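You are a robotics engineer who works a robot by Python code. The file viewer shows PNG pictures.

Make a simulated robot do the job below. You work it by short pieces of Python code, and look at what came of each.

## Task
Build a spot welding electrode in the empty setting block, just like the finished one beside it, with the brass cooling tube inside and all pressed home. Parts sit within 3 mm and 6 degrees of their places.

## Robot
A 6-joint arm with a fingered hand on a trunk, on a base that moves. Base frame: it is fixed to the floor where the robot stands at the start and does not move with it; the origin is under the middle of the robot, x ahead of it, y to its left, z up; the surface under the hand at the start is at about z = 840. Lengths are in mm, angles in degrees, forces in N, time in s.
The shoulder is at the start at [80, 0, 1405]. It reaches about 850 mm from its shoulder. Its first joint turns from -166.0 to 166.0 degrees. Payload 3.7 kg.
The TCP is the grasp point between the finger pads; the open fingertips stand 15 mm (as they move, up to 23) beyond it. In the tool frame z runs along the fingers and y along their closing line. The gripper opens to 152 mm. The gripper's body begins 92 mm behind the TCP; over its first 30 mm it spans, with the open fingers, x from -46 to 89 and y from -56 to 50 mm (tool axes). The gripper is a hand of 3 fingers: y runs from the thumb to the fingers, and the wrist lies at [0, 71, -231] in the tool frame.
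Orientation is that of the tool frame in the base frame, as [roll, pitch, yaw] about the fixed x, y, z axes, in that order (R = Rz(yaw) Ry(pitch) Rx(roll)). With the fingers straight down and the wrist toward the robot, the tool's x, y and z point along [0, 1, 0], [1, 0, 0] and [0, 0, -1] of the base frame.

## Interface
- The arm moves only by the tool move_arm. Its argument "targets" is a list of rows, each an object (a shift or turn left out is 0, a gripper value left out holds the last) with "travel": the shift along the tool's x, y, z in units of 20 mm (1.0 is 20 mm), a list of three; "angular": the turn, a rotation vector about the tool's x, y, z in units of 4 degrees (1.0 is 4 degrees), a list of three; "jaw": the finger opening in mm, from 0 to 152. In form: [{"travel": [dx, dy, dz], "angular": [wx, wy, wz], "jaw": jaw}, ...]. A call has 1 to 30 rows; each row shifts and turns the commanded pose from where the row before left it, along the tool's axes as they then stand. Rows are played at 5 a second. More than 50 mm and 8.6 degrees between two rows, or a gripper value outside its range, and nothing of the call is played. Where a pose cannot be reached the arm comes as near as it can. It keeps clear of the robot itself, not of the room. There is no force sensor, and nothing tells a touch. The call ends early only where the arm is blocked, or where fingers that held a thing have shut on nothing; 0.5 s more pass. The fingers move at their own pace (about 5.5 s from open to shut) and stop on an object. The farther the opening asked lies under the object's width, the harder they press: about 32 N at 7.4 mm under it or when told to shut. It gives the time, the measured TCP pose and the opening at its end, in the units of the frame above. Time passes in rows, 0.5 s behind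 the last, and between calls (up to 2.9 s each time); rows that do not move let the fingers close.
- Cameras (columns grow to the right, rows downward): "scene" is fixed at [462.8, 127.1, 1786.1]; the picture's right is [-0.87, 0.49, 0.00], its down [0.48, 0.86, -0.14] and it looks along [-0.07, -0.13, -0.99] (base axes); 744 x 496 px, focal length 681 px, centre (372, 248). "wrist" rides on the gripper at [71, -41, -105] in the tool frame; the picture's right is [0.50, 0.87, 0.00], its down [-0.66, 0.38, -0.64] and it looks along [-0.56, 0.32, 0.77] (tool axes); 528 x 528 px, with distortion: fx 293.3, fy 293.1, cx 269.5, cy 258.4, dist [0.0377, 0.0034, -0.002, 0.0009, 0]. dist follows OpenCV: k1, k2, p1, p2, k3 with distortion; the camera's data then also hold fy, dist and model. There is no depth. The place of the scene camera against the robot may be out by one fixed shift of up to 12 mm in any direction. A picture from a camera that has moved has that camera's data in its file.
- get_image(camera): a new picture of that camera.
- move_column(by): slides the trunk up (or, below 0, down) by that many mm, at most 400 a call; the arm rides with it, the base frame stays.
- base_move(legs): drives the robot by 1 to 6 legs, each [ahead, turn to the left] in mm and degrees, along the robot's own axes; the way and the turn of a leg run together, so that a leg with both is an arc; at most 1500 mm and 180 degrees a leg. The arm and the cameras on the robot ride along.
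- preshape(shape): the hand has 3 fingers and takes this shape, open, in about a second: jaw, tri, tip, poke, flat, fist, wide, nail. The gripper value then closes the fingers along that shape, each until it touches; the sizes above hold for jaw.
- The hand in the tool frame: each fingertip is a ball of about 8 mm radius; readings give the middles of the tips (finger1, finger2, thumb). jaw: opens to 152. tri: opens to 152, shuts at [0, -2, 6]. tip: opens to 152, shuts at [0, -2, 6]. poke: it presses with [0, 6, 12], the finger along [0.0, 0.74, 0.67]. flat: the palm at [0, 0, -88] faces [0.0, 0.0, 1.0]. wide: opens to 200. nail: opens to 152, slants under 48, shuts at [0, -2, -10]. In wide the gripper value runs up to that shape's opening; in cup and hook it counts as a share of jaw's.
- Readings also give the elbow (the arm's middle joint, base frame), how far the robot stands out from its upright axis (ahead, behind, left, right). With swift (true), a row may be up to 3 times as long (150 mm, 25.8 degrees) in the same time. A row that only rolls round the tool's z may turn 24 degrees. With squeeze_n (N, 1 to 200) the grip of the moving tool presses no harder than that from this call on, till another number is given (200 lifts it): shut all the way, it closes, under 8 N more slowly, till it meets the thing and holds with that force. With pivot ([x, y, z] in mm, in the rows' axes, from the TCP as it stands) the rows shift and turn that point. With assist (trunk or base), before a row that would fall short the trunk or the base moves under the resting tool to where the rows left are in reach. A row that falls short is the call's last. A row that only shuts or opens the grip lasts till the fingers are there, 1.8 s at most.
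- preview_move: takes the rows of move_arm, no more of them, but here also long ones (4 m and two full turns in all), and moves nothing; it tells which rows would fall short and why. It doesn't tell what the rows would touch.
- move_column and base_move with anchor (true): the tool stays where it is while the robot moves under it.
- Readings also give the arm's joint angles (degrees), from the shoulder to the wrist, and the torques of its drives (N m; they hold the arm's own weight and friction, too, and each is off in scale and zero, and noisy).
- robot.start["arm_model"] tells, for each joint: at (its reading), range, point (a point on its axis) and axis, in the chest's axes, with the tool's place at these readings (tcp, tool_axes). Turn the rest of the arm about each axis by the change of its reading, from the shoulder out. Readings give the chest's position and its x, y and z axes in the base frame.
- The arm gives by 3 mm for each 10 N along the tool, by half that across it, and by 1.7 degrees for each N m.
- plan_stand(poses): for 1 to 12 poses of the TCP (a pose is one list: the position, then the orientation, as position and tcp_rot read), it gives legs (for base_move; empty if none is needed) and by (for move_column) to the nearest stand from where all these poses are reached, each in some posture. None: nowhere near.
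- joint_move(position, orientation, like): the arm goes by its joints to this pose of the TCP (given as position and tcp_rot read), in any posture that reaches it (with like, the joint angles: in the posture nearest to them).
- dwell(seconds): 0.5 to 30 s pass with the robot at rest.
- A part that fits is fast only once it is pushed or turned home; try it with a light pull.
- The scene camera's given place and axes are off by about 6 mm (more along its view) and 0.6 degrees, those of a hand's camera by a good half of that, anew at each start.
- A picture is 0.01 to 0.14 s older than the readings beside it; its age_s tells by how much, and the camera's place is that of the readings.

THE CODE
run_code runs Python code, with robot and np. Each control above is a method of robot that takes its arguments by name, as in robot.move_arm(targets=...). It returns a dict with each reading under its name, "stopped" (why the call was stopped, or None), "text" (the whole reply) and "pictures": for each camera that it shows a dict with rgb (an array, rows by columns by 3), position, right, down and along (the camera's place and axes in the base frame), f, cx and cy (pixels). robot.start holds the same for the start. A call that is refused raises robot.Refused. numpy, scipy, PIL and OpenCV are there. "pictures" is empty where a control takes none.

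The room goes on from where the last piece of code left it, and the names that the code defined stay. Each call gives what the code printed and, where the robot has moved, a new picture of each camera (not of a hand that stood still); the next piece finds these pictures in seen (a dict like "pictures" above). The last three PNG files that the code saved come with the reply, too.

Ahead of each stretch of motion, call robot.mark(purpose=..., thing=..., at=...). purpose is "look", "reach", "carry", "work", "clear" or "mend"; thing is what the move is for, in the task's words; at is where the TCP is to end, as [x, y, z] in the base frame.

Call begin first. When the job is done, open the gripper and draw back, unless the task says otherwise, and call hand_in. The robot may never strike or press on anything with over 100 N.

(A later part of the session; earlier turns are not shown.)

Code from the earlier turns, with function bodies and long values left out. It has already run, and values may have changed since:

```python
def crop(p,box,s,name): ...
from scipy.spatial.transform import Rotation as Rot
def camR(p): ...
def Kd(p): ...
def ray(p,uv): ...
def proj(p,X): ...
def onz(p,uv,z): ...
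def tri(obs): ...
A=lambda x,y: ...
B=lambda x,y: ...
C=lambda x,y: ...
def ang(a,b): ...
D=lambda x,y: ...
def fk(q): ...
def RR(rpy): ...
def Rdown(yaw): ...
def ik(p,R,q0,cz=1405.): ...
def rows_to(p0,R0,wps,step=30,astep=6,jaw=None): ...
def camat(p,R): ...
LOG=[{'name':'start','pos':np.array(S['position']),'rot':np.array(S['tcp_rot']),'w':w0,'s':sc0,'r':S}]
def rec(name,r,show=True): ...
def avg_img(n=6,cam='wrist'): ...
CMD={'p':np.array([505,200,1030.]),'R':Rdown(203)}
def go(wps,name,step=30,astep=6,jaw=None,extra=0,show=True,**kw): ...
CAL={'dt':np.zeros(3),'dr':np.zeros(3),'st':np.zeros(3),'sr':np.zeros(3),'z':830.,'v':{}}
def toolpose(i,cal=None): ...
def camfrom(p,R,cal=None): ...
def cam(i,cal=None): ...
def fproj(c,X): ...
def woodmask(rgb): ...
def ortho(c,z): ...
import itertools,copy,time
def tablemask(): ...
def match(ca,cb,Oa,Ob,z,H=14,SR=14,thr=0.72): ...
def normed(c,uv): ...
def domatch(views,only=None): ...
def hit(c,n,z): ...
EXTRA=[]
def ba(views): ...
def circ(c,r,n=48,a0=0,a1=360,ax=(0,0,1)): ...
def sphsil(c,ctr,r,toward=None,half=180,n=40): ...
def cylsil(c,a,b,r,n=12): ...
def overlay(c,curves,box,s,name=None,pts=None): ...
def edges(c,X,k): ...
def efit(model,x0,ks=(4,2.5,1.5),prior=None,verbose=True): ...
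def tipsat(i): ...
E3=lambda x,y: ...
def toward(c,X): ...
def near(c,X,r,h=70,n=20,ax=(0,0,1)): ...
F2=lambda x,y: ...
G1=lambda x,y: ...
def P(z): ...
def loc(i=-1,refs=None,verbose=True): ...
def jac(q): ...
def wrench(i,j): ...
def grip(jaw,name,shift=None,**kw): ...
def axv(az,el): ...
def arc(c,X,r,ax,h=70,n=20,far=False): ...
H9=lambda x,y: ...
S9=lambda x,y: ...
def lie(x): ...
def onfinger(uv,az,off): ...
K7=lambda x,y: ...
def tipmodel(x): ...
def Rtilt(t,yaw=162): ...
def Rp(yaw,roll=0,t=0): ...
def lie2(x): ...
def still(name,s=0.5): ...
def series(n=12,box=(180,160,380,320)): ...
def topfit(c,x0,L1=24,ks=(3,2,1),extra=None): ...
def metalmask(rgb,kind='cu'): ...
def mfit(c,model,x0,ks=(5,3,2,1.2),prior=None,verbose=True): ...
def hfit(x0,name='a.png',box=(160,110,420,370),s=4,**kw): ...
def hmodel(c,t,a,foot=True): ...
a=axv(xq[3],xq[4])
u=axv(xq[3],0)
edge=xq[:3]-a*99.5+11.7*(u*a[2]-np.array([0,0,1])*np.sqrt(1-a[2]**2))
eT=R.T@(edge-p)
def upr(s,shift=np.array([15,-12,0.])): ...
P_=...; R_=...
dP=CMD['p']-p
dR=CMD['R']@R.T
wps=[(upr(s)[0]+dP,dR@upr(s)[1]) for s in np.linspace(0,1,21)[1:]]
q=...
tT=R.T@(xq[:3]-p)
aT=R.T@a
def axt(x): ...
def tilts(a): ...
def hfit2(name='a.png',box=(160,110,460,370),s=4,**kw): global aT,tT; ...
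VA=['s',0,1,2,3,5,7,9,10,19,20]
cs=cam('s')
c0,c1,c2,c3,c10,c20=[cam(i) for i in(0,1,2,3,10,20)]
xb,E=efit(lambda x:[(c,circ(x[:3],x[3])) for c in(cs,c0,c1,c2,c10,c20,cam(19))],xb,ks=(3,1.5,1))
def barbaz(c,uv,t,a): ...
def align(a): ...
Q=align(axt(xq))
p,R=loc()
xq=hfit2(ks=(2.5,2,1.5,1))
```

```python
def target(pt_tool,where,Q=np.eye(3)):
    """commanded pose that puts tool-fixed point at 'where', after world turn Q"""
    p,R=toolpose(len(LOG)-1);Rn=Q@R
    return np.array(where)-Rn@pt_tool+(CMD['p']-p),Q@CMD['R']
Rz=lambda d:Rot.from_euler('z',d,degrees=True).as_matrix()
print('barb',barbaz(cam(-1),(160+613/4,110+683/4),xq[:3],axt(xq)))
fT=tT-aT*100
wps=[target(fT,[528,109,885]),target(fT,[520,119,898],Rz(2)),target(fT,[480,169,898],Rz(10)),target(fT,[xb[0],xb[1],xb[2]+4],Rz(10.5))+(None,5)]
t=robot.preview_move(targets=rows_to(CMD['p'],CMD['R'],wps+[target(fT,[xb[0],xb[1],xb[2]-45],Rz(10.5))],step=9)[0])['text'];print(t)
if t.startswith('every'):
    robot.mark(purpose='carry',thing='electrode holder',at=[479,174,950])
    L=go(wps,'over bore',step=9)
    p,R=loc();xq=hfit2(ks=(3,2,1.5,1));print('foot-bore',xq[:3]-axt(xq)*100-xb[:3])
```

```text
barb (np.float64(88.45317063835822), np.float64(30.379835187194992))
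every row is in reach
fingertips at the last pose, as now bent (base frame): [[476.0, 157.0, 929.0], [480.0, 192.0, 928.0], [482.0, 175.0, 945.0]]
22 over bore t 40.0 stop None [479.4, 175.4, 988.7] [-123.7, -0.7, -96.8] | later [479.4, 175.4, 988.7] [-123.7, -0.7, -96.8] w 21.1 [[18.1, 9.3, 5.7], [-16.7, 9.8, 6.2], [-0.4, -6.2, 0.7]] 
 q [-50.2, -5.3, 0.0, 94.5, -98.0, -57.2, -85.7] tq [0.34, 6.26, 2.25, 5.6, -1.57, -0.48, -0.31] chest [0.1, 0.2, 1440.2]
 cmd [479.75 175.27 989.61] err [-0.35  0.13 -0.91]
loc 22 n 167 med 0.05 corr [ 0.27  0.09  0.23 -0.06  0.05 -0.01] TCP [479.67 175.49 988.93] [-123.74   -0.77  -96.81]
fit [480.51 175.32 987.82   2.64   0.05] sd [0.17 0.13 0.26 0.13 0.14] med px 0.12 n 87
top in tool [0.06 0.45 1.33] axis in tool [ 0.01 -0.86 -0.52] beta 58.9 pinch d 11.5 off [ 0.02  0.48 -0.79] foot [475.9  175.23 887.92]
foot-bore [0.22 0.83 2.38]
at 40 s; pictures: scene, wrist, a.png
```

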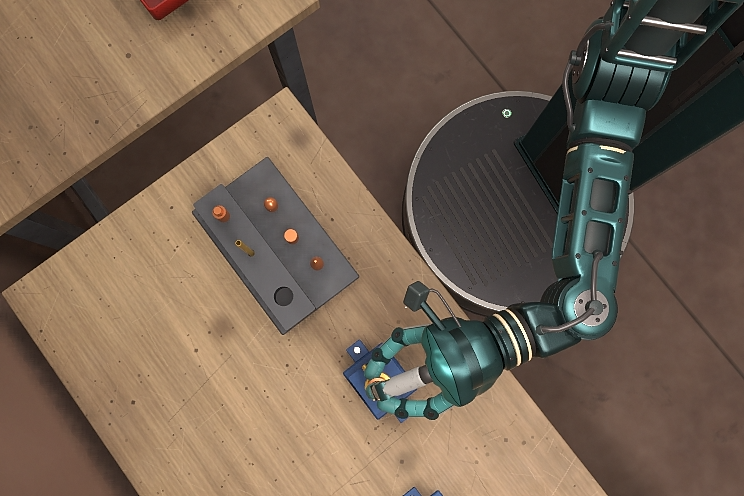

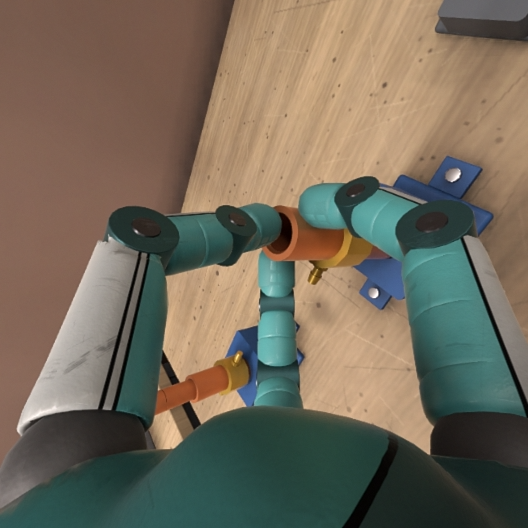

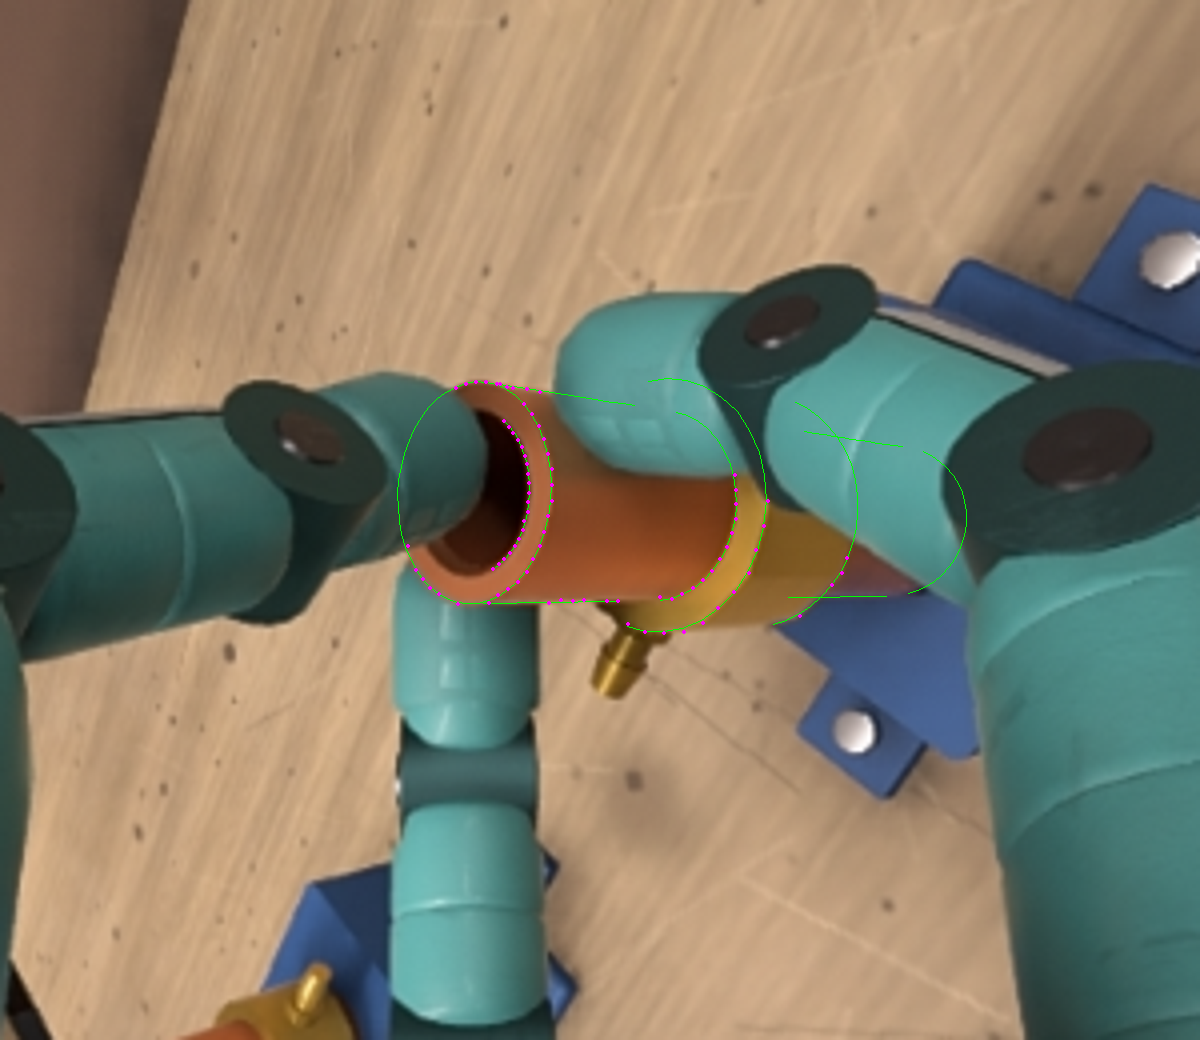

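```python
print('barb',barbaz(cam(-1),(160+614/4,110+685/4),xq[:3],axt(xq)))
fT=tT-aT*100;Q=align(axt(xq))
robot.mark(purpose='carry',thing='electrode holder',at=[475,174,948])
L=go([target(fT,xb[:3]+[0,0,1]),target(fT,xb[:3]+[0,0,-3]),target(fT,xb[:3]+[0,0,-7],Q)],'dip',step=2.1)
p,R=loc();xq=hfit2(ks=(3,2,1.5,1));print('foot-bore',xq[:3]-axt(xq)*100-xb[:3],wrench(len(LOG)-1,len(LOG)-2)[1])
```

```text
barb (np.float64(99.22561291907974), np.float64(29.969783907090978))
23 dip t 41.9 stop None [474.3, 174.8, 978.9] [-121.3, -0.2, -96.8] | later [474.3, 174.8, 978.9] [-121.3, -0.2, -96.8] w 21.5 [[18.1, 9.3, 5.7], [-16.7, 9.8, 6.2], [-0.4, -6.2, 0.7]] 
 q [-51.3, -5.7, 0.0, 90.7, -103.2, -59.5, -79.0] tq [0.11, 6.66, 1.93, 5.47, -1.75, -0.82, -0.34] chest [0.3, 0.2, 1440.2]
 cmd [474.88 174.35 980.29] err [-0.58  0.45 -1.39]
loc 23 n 164 med 0.05 corr [ 0.04 -0.06  0.84  0.   -0.03 -0.  ] TCP [474.34 174.74 979.74] [-121.28   -0.19  -96.8 ]
fit [475.25 174.61 978.63   0.12  -0.22] sd [0.17 0.12 0.24 0.12 0.14] med px 0.1 n 87
top in tool [0.02 0.47 1.36] axis in tool [ 0.01 -0.86 -0.52] beta 58.9 pinch d 11.5 off [ 0.06  0.49 -0.8 ] foot [475.03 175.   878.63]
foot-bore [-0.65  0.6  -6.91] [-0.14 -0.26 -0.28]
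at 42 s; pictures: scene, wrist, a.png
```

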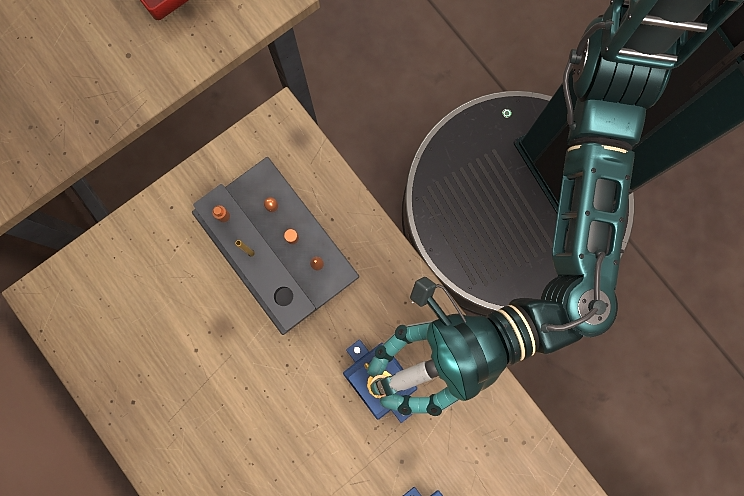

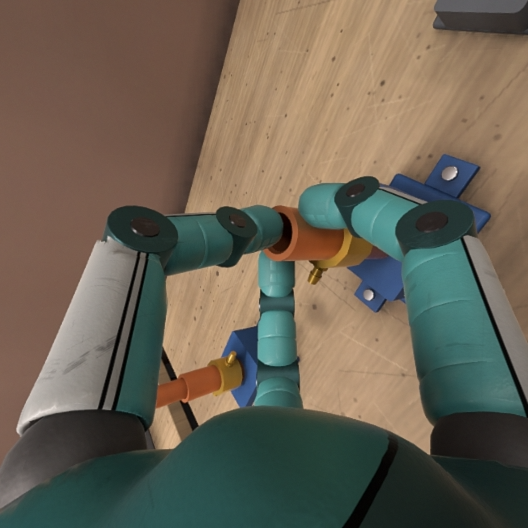

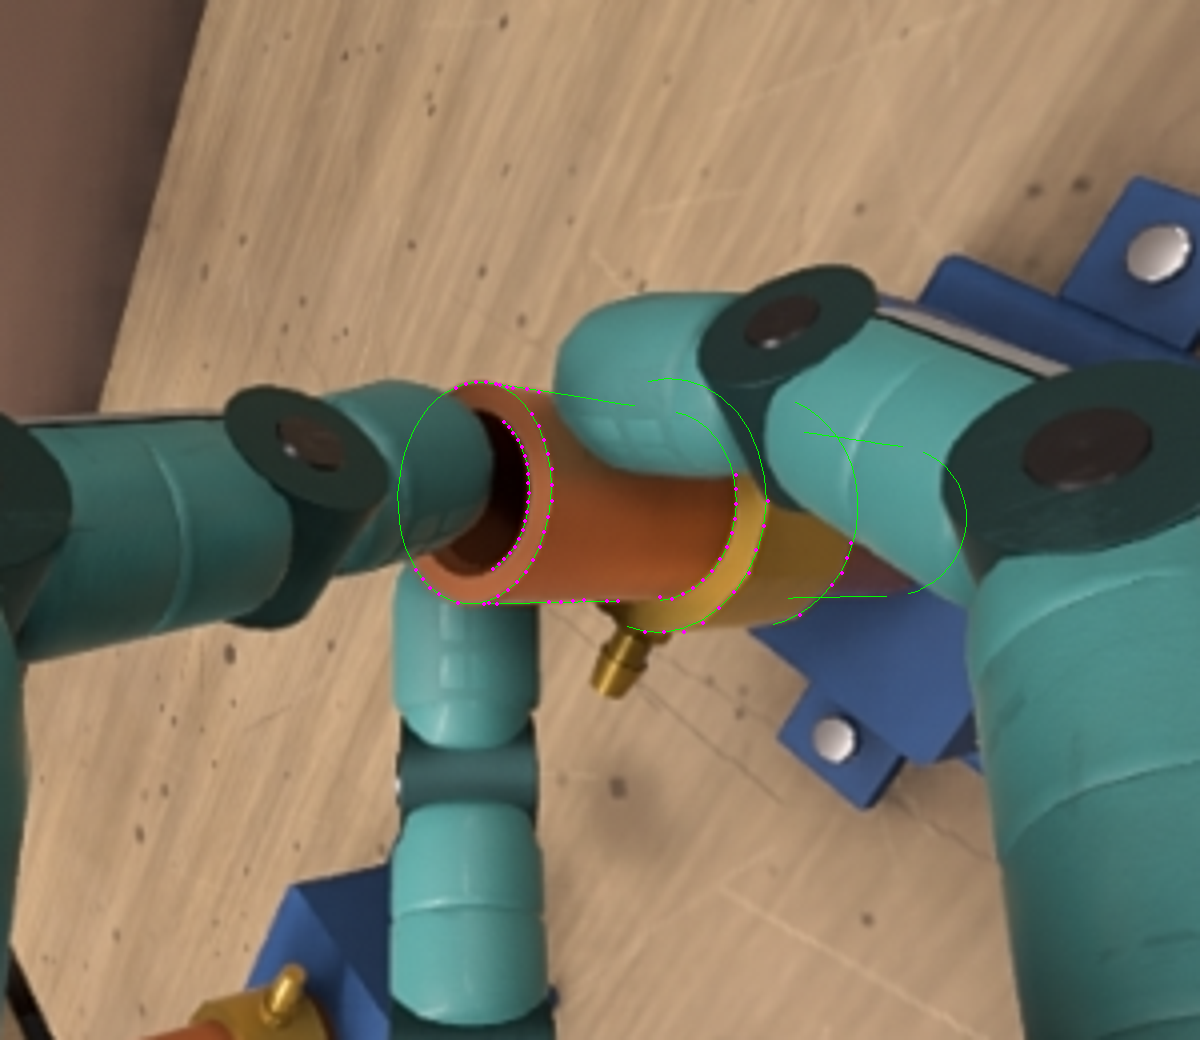

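```python
robot.mark(purpose='work',thing='electrode holder',at=[475,174,947])
L=go([target(tT,[xb[0]-0.2,xb[1]+0.1,946],Rz(-1))],'holder down',step=4.2)
p,R=loc();xq=hfit2(ks=(4,2,1.5,1));print('foot-bore',xq[:3]-axt(xq)*100-xb[:3],wrench(len(LOG)-1,len(LOG)-2))
```

```text
24 holder down t 44.6 stop None [475.6, 174.1, 947.9] [-121.2, -0.2, -97.7] | later [475.6, 174.1, 947.9] [-121.2, -0.2, -97.7] w 21.2 [[16.7, 9.9, 5.9], [-16.7, 9.8, 6.2], [-0.2, -7.4, -0.4]] 
 q [-51.8, -3.2, 0.0, 80.7, -106.8, -62.8, -71.3] tq [-0.22, 5.17, 1.66, 2.54, -0.35, -0.43, -0.22] chest [0.7, -1.0, 1440.2]
 cmd [475.12 174.25 947.66] err [ 0.48 -0.15  0.24]
loc 24 n 181 med 0.05 corr [-0.73  1.02 -0.22 -0.05  0.   -0.12] TCP [474.87 175.12 947.68] [-121.2    -0.25  -97.82]
fit [475.78 175.02 947.35   0.03  -0.09] sd [0.17 0.12 0.23 0.14 0.15] med px 0.09 n 82
top in tool [-0.02 -0.19  0.96] axis in tool [ 0.01 -0.86 -0.52] beta 58.8 pinch d 12.3 off [ 0.09  0.49 -0.81] foot [475.73 175.16 847.35]
foot-bore [  0.05   0.77 -38.19] (array([-1.62, -4.71, 10.83,  0.28,  0.89,  1.25]), array([-2.55, -1.49,  8.07]))
at 45 s; pictures: scene, wrist, a.png
```

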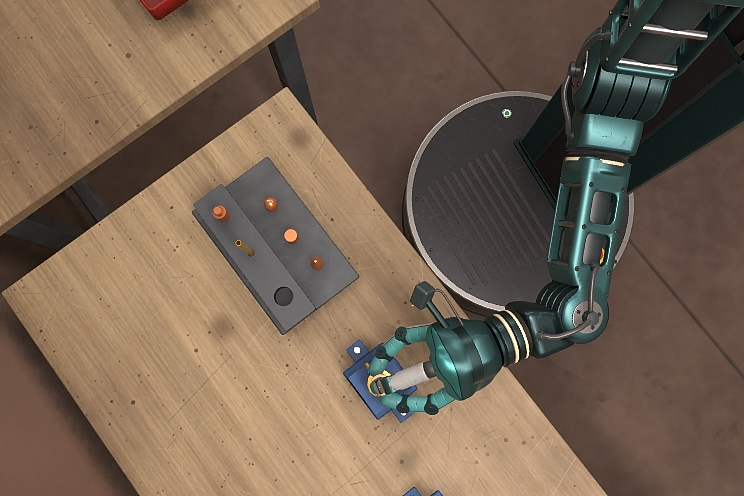

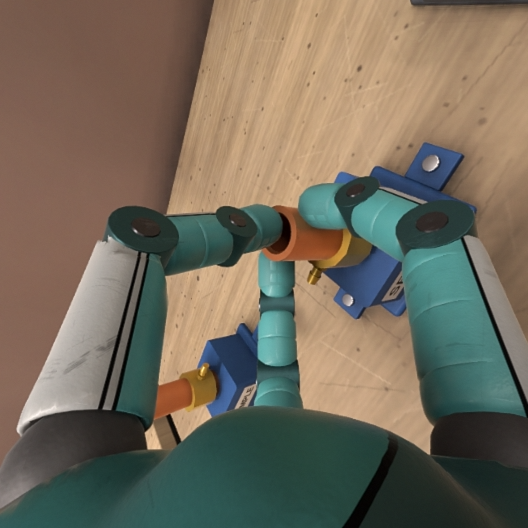

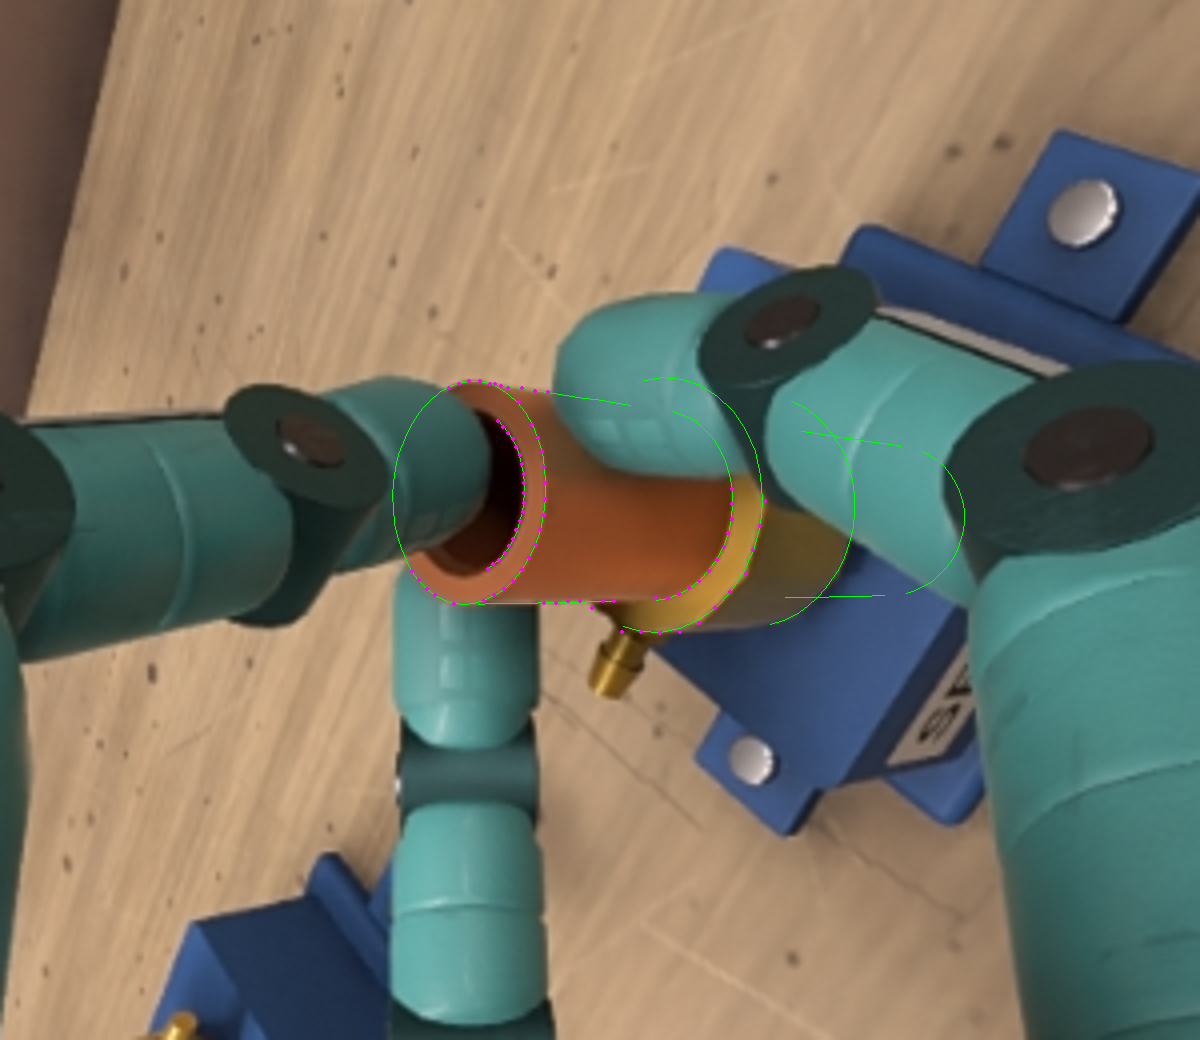

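```python
robot.mark(purpose='work',thing='electrode holder',at=[475,174,941])
p24=CMD['p'].copy()
L=go([(p24+[0,0,-8],CMD['R'])],'press holder',step=2.7)
p,R=loc();tT=R.T@(xq[:3]-p);xq=hfit2(ks=(4,2,1.5,1));print(wrench(len(LOG)-1,23))
```

```text
25 press holder t 45.6 stop None [474.3, 174.6, 947.3] [-120.4, 0.0, -98.0] | later [474.3, 174.6, 947.3] [-120.4, 0.0, -98.0] w 22.2 [[16.7, 9.9, 5.9], [-16.7, 9.8, 6.2], [0.7, -8.3, 0.3]] 
 q [-51.9, -2.8, 0.0, 79.1, -108.1, -63.7, -69.6] tq [-1.15, 0.26, 2.31, -2.28, 2.25, 0.64, -0.16] chest [-1.7, -2.1, 1441.1]
 cmd [475.12 174.25 939.66] err [-0.82  0.35  7.64]
loc 25 n 184 med 0.05 corr [ 0.1   0.69 -0.63 -0.06 -0.01  0.06] TCP [474.4  175.29 946.67] [-120.38   -0.05  -97.94]
fit [475.79 175.11 947.33   0.1   -0.06] sd [0.17 0.11 0.22 0.14 0.14] med px 0.09 n 82
top in tool [-0.01 -1.28  0.88] axis in tool [ 0.   -0.86 -0.5 ] beta 59.7 pinch d 13.3 off [ 0.04  0.62 -1.07] foot [475.62 175.23 847.33]
(array([ 0.89, -7.4 , 24.87,  0.39,  1.29,  1.82]), array([-0.42, -2.7 , 20.75]))
at 46 s; pictures: scene, wrist, a.png
```

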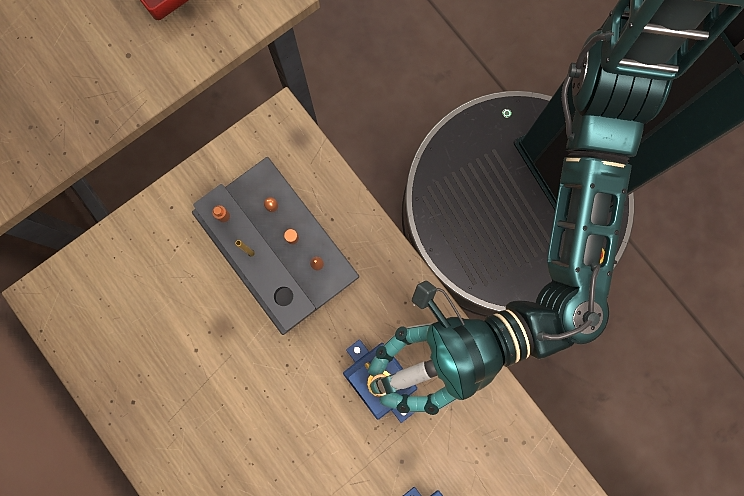

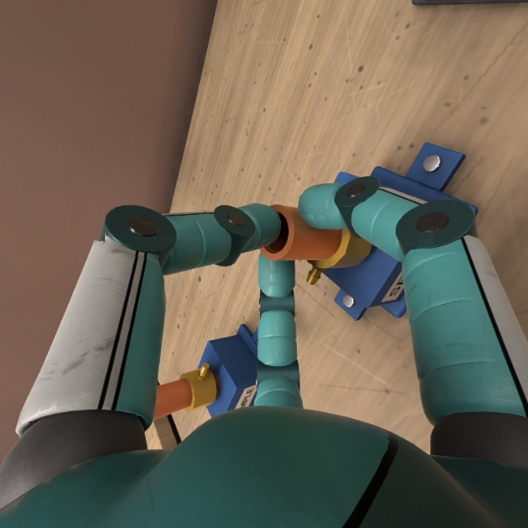

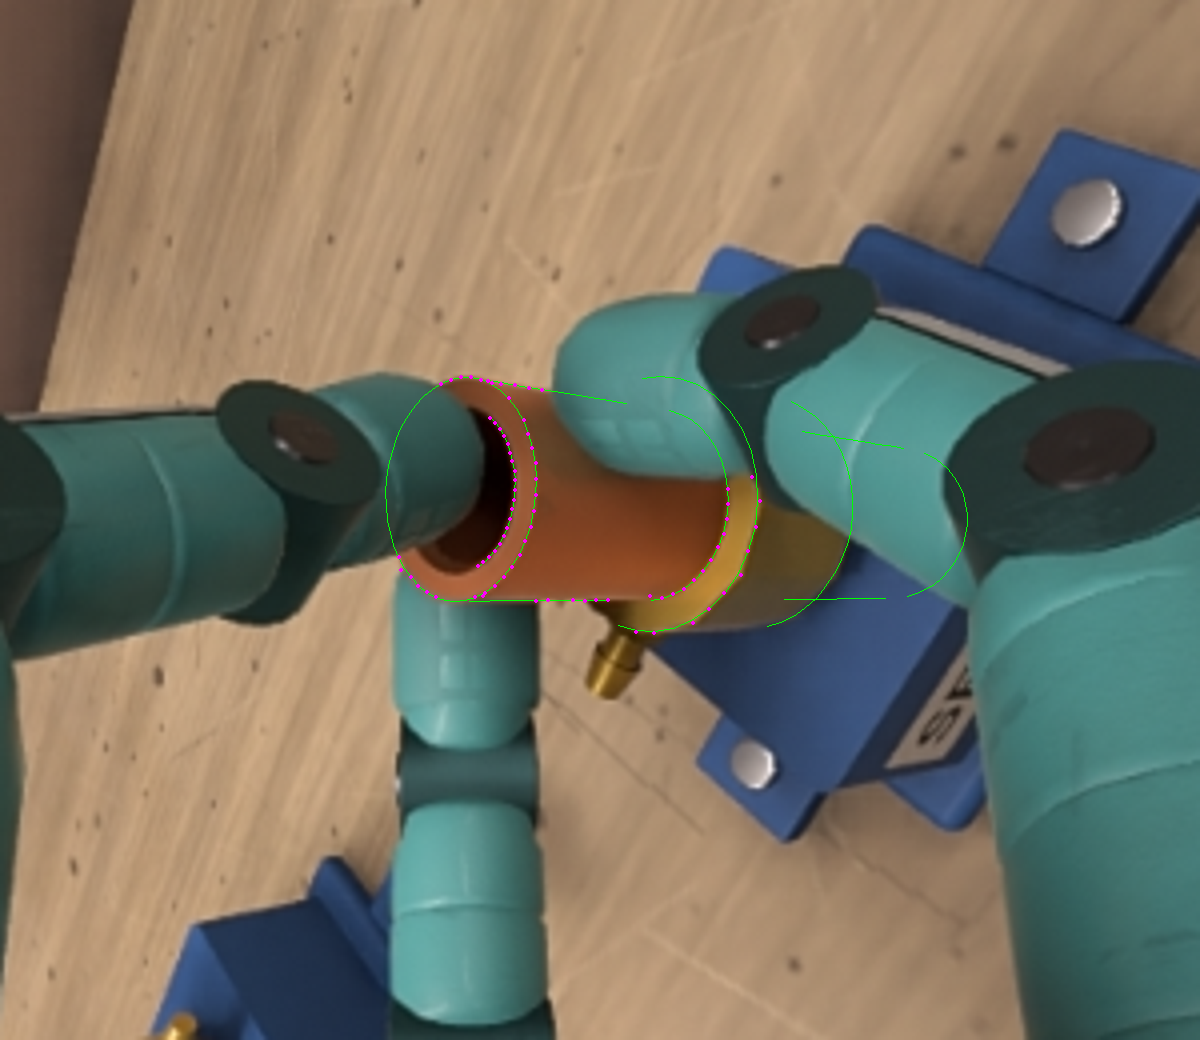

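```python
robot.mark(purpose='work',thing='electrode holder',at=[475,174,952.5])
L=go([(p24+[0,0,5],CMD['R'])],'pull holder',step=4.4)
p,R=loc();tT=np.array([0,0.2,1.1]);xq=hfit2(ks=(4,2,1.5,1));print(wrench(len(LOG)-1,23))
```

```text
26 pull holder t 46.7 stop None [474.9, 176.0, 949.9] [-121.5, -0.4, -97.8] | later [474.9, 176.0, 949.9] [-121.5, -0.4, -97.8] w 21.8 [[16.7, 9.9, 5.9], [-16.7, 9.8, 6.2], [-0.2, -5.9, -0.4]] 
 q [-51.8, -3.5, 0.0, 81.7, -106.3, -62.6, -72.2] tq [-0.04, 7.19, 2.27, 4.74, -1.79, -1.04, -0.33] chest [1.1, 0.3, 1439.9]
 cmd [475.12 174.25 952.66] err [-0.22  1.75 -2.76]
loc 26 n 185 med 0.05 corr [-0.15 -0.8  -0.83  0.03 -0.05  0.  ] TCP [474.75 175.2  949.07] [-121.45   -0.37  -97.8 ]
fit [475.46 175.08 948.13   0.22  -0.07] sd [0.17 0.12 0.23 0.14 0.14] med px 0.1 n 88
top in tool [0.01 0.43 1.1 ] axis in tool [ 0.01 -0.86 -0.52] beta 58.8 pinch d 11.7 off [ 0.07  0.39 -0.65] foot [475.08 175.21 848.13]
(array([-1.38, -3.84,  4.67,  0.36,  1.12,  1.12]), array([-1.88, -0.73,  1.45]))
at 47 s; pictures: scene, wrist, a.png
```

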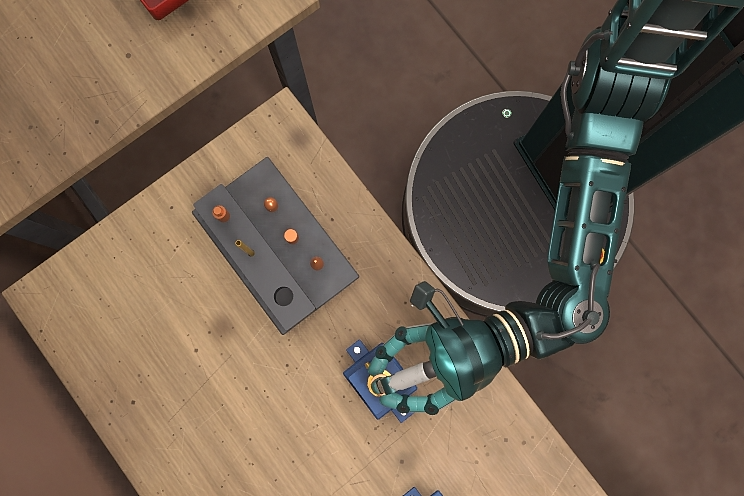

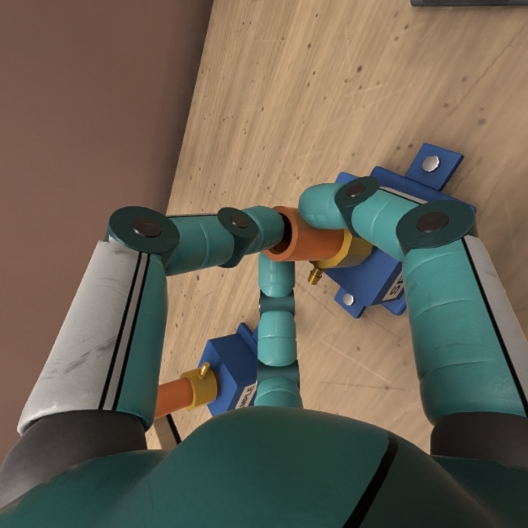

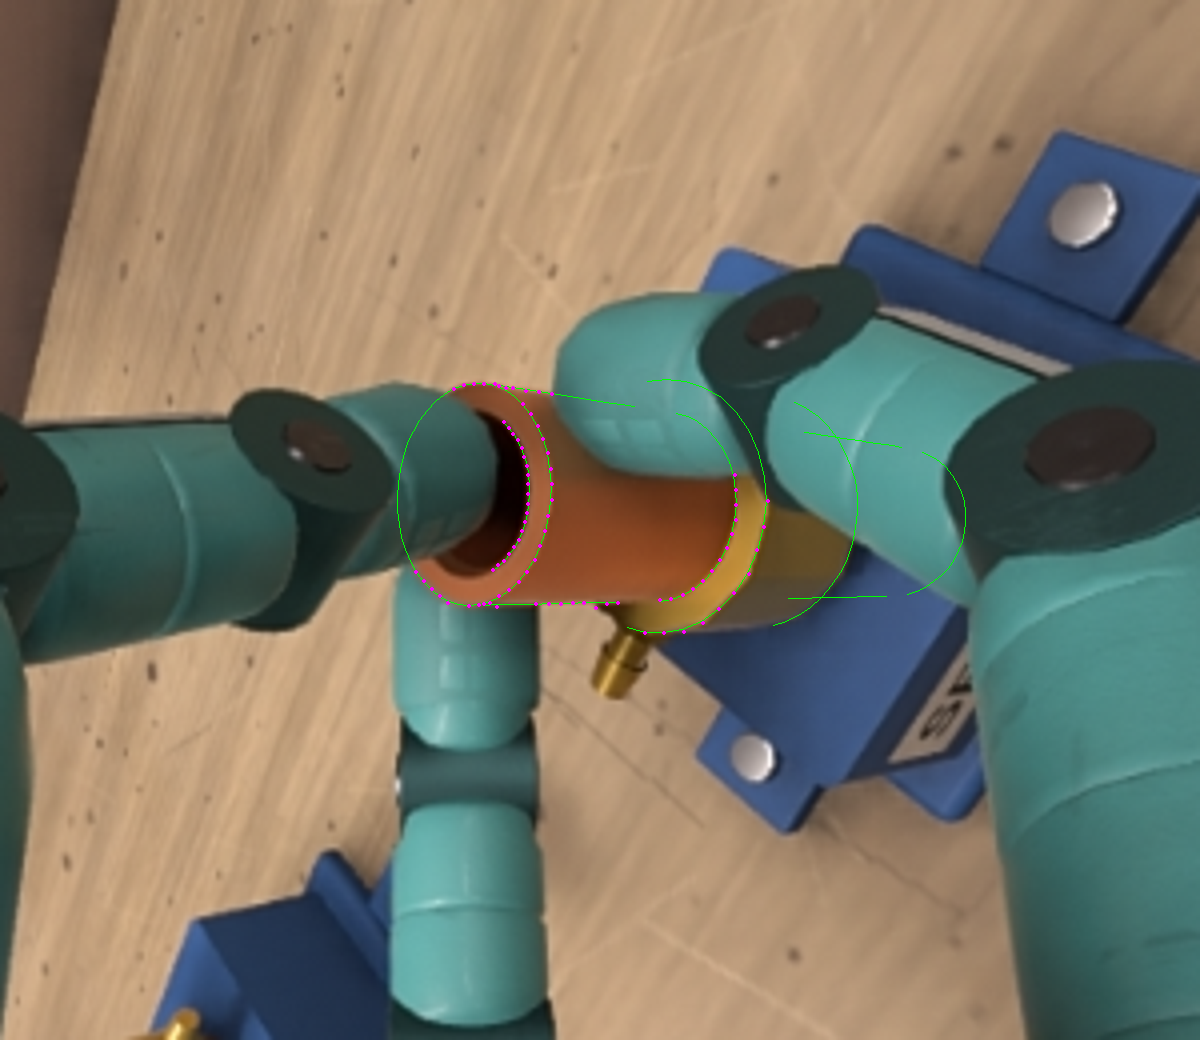

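```python
robot.mark(purpose='work',thing='electrode holder',at=[475,174,946])
L=go([(p24+[0,0,-19],CMD['R'])],'press holder',step=4)
p,R=loc();tT=R.T@(np.array([475.8,175.1,947.3])-p);aT=R.T@[0,0,1.];xq=hfit2('b.png',ks=(4,2,1.5,1));print(wrench(len(LOG)-1,23))
L=go([(p24+[0,0,7],CMD['R'])],'pull holder',step=6.5)
p,R=loc();tT=np.array([0,0.,1.]);aT=R.T@[0,0,1.];xq=hfit2(ks=(4,2,1.5,1));print(wrench(len(LOG)-1,23))
```

```text
27 press holder t 48.2 stop None [472.9, 175.3, 943.5] [-119.2, 0.3, -98.1] | later [472.9, 175.3, 943.5] [-119.2, 0.3, -98.1] w 23.7 [[16.7, 9.9, 5.9], [-16.7, 9.8, 6.2], [0.4, -10.9, 1.0]] 
 q [-52.2, -2.1, 0.0, 76.5, -109.9, -65.2, -66.9] tq [-0.63, -4.05, 2.11, -6.33, 4.71, 2.05, -0.02] chest [-4.5, -1.3, 1439.9]
 cmd [475.12 174.25 928.66] err [-2.22  1.05 14.84]
loc 27 n 162 med 0.05 corr [ 0.08  0.41  0.46 -0.06  0.02  0.03] TCP [472.98 175.71 943.96] [-119.21    0.23  -98.07]
fit [476.33 175.13 947.56   0.72  -0.16] sd [0.17 0.11 0.21 0.14 0.15] med px 0.11 n 86
top in tool [ 0.09 -4.8   1.21] axis in tool [-0.   -0.88 -0.48] beta 61.5 pinch d 16.2 off [-0.14  1.33 -2.45] foot [475.07 175.4  847.56]
(array([-1.24, -6.14, 36.82,  0.14,  1.12,  1.47]), array([-2.39, -2.44, 33.16]))
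28 pull holder t 49.5 stop None [473.5, 175.0, 951.3] [-121.3, -0.3, -97.8] | later [473.5, 175.0, 951.3] [-121.3, -0.3, -97.8] w 22.4 [[17.8, 9.6, 5.3], [-16.7, 9.8, 6.2], [0.1, -8.6, 1.1]] 
 q [-51.7, -3.6, 0.0, 82.3, -106.1, -62.4, -72.6] tq [-0.11, 7.01, 2.1, 4.74, -1.72, -1.04, -0.21] chest [-0.3, -0.2, 1439.7]
 cmd [475.12 174.25 954.66] err [-1.62  0.75 -3.36]
loc 28 n 175 med 0.05 corr [ 1.72  0.38  0.75  0.01  0.02 -0.02] TCP [475.22 175.38 952.05] [-121.32   -0.3   -97.82]
fit [477.7  175.   953.07   1.54  -0.08] sd [0.17 0.12 0.23 0.13 0.15] med px 0.1 n 90
top in tool [ 0.05 -2.17  1.61] axis in tool [ 0.   -0.87 -0.5 ] beta 60.2 pinch d 13.7 off [-0.01  1.09 -1.91] foot [475.   175.14 853.11]
(array([-0.89, -3.56,  4.82,  0.22,  1.18,  1.03]), array([-1.39, -0.74,  1.46]))
at 49 s; pictures: scene, wrist, b.png, a.png
```

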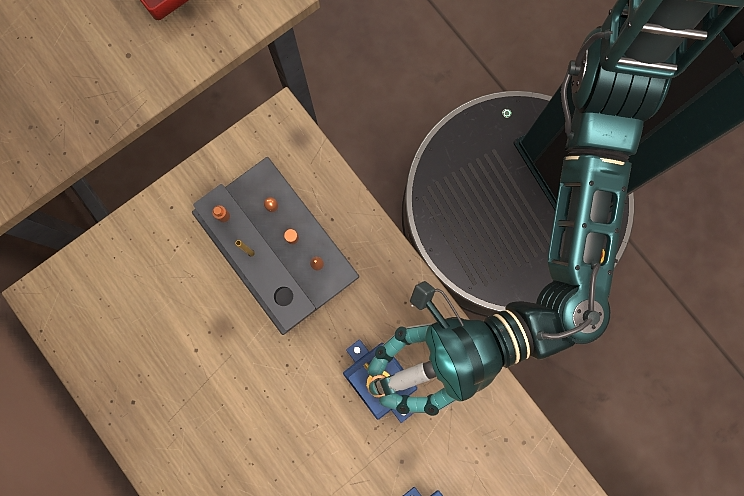

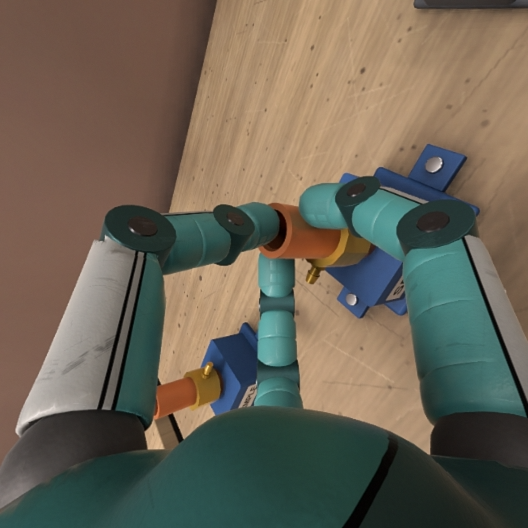

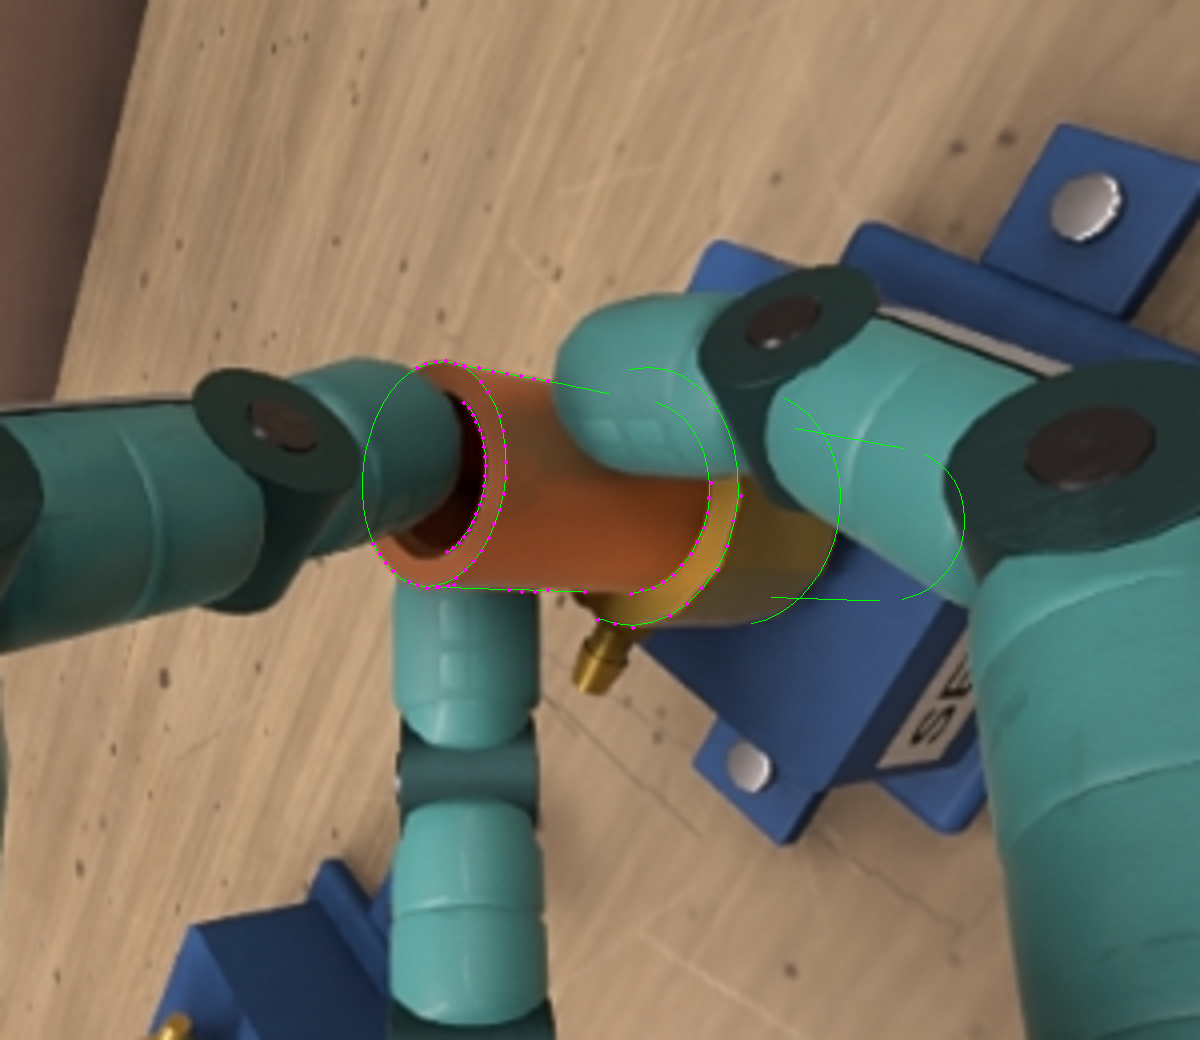

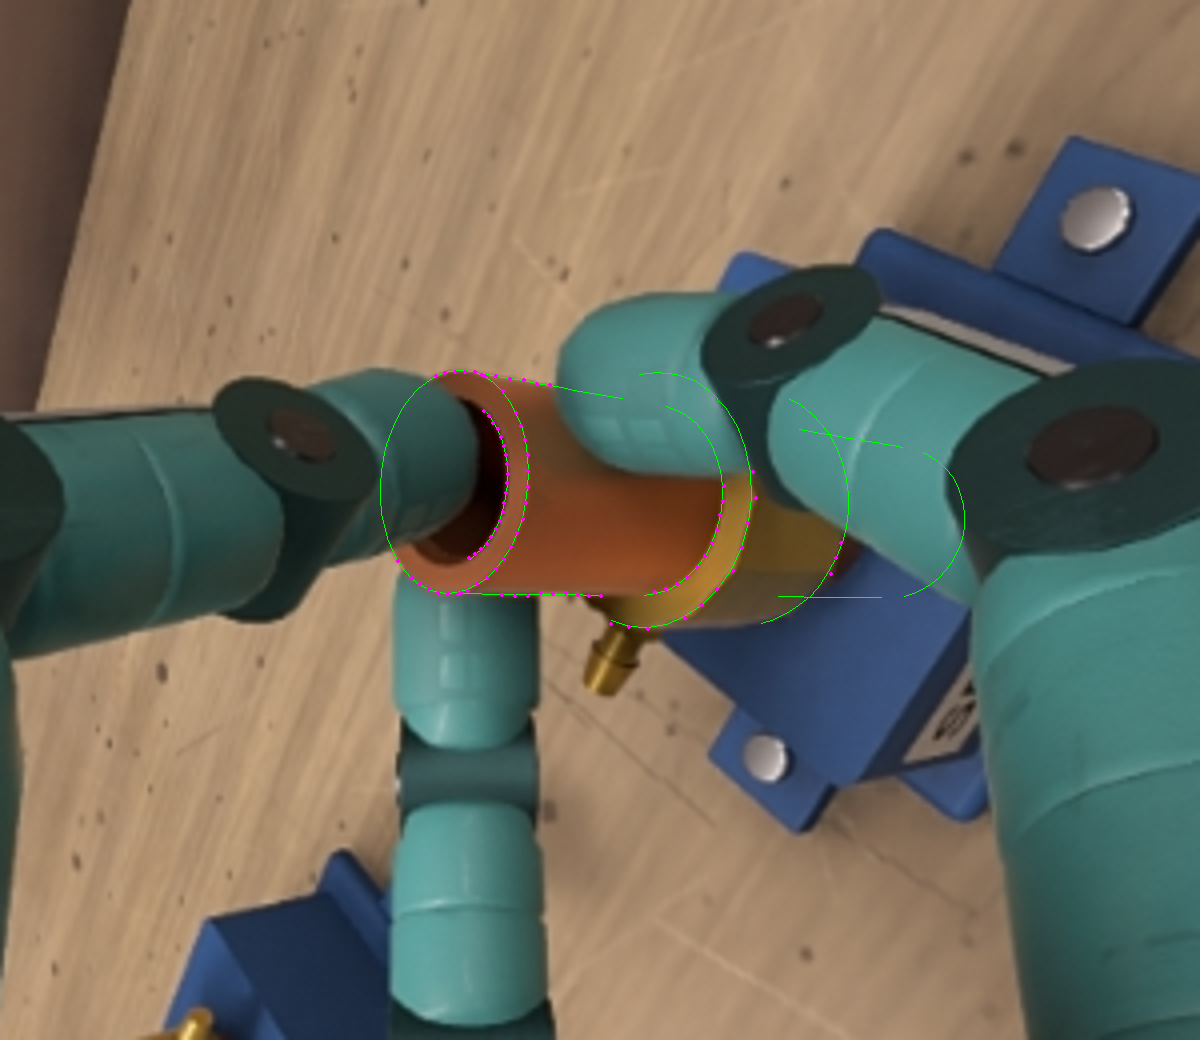

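```python
robot.mark(purpose='work',thing='electrode holder',at=[473.5,175,946])
L=go([(p24+[-1.7,0,-2.5],CMD['R'])],'seat holder',step=4.9)
robot.mark(purpose='clear',thing='electrode holder',at=[460,175,990])
L=grip(48,'release holder')
p,R=loc();tT=R.T@(np.array([475.8,175.1,947.3])-p);aT=R.T@[0,0,1.];xq=hfit2(ks=(3,2,1.5,1))
cs=cam('s');c0,c3,c5,c7=[cam(i) for i in(0,3,5,7)]
t0_=tri([(cs,A(291,515)),(c0,B(341,1062)),(c3,E3(591,482))])[0]
def tubem(x):
    a=axt(x);return [(c,X) for c in(c3,c5,c7) for X in cylsil(c,x[:3]-a*6,x[:3]-a*80,x[5],20)+[arc(c,x[:3],x[5],a,80,far=True)]]+[(c0,X) for X in cylsil(c0,x[:3]-a*2,x[:3]-a*16,x[5],6)]+[(cs,arc(cs,x[:3],x[5],a,90,far=True))]
xtube,E=efit(tubem,[*t0_,0,0,4],ks=(3,2,1))
overlay(c7,[X for c,X in tubem(xtube) if c is c7],(20,80,180,220),6,'b.png')
```

```text
29 seat holder t 50.4 stop None [473.8, 173.7, 945.8] [-120.9, -0.1, -97.9] | later [473.8, 173.7, 945.8] [-120.9, -0.1, -97.9] w 21.6 [[17.8, 9.6, 5.3], [-16.7, 9.8, 6.2], [0.0, -8.5, 1.0]] 
 q [-51.9, -3.2, 0.0, 79.9, -107.5, -63.4, -70.2] tq [-0.64, 4.1, 2.46, 1.5, -0.13, -0.59, -0.33] chest [-0.6, -0.9, 1440.0]
 cmd [473.42 174.25 945.16] err [ 0.38 -0.55  0.64]
30 release holder t 52.1 stop None [473.7, 174.2, 944.0] [-121.3, -0.3, -97.9] | later [473.7, 174.2, 944.0] [-121.3, -0.3, -97.9] w 49.7 [[28.0, 15.5, 5.6], [-28.0, 15.7, 6.2], [0.3, -31.4, 6.1]] 
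 q [-51.9, -3.2, 0.0, 80.0, -107.0, -63.2, -70.6] tq [0.1, 5.46, 1.96, 3.25, -0.83, -0.79, -0.34] chest [-0.5, 0.3, 1439.2]
loc 30 n 175 med 0.06 corr [-0.11  0.75 -0.15  0.01 -0.    0.06] TCP [473.59 174.95 943.85] [-121.3    -0.29  -97.84]
fit [475.54 174.62 947.16   0.13   0.12] sd [0.1  0.07 0.12 0.1  0.1 ] med px 0.1 n 126
top in tool [ 0.07 -3.86 -0.03] axis in tool [ 0.   -0.86 -0.52] beta 58.8 pinch d 15.9 off [-0.03  1.04 -1.71] foot [475.31 174.41 847.16]
fit [542.61 -63.05 953.9    0.61  -0.15   3.9 ] sd [0.1  0.04 0.14 0.43 0.16 0.02] med px 0.17 n 203
at 52 s; pictures: scene, wrist, a.png, b.png
```

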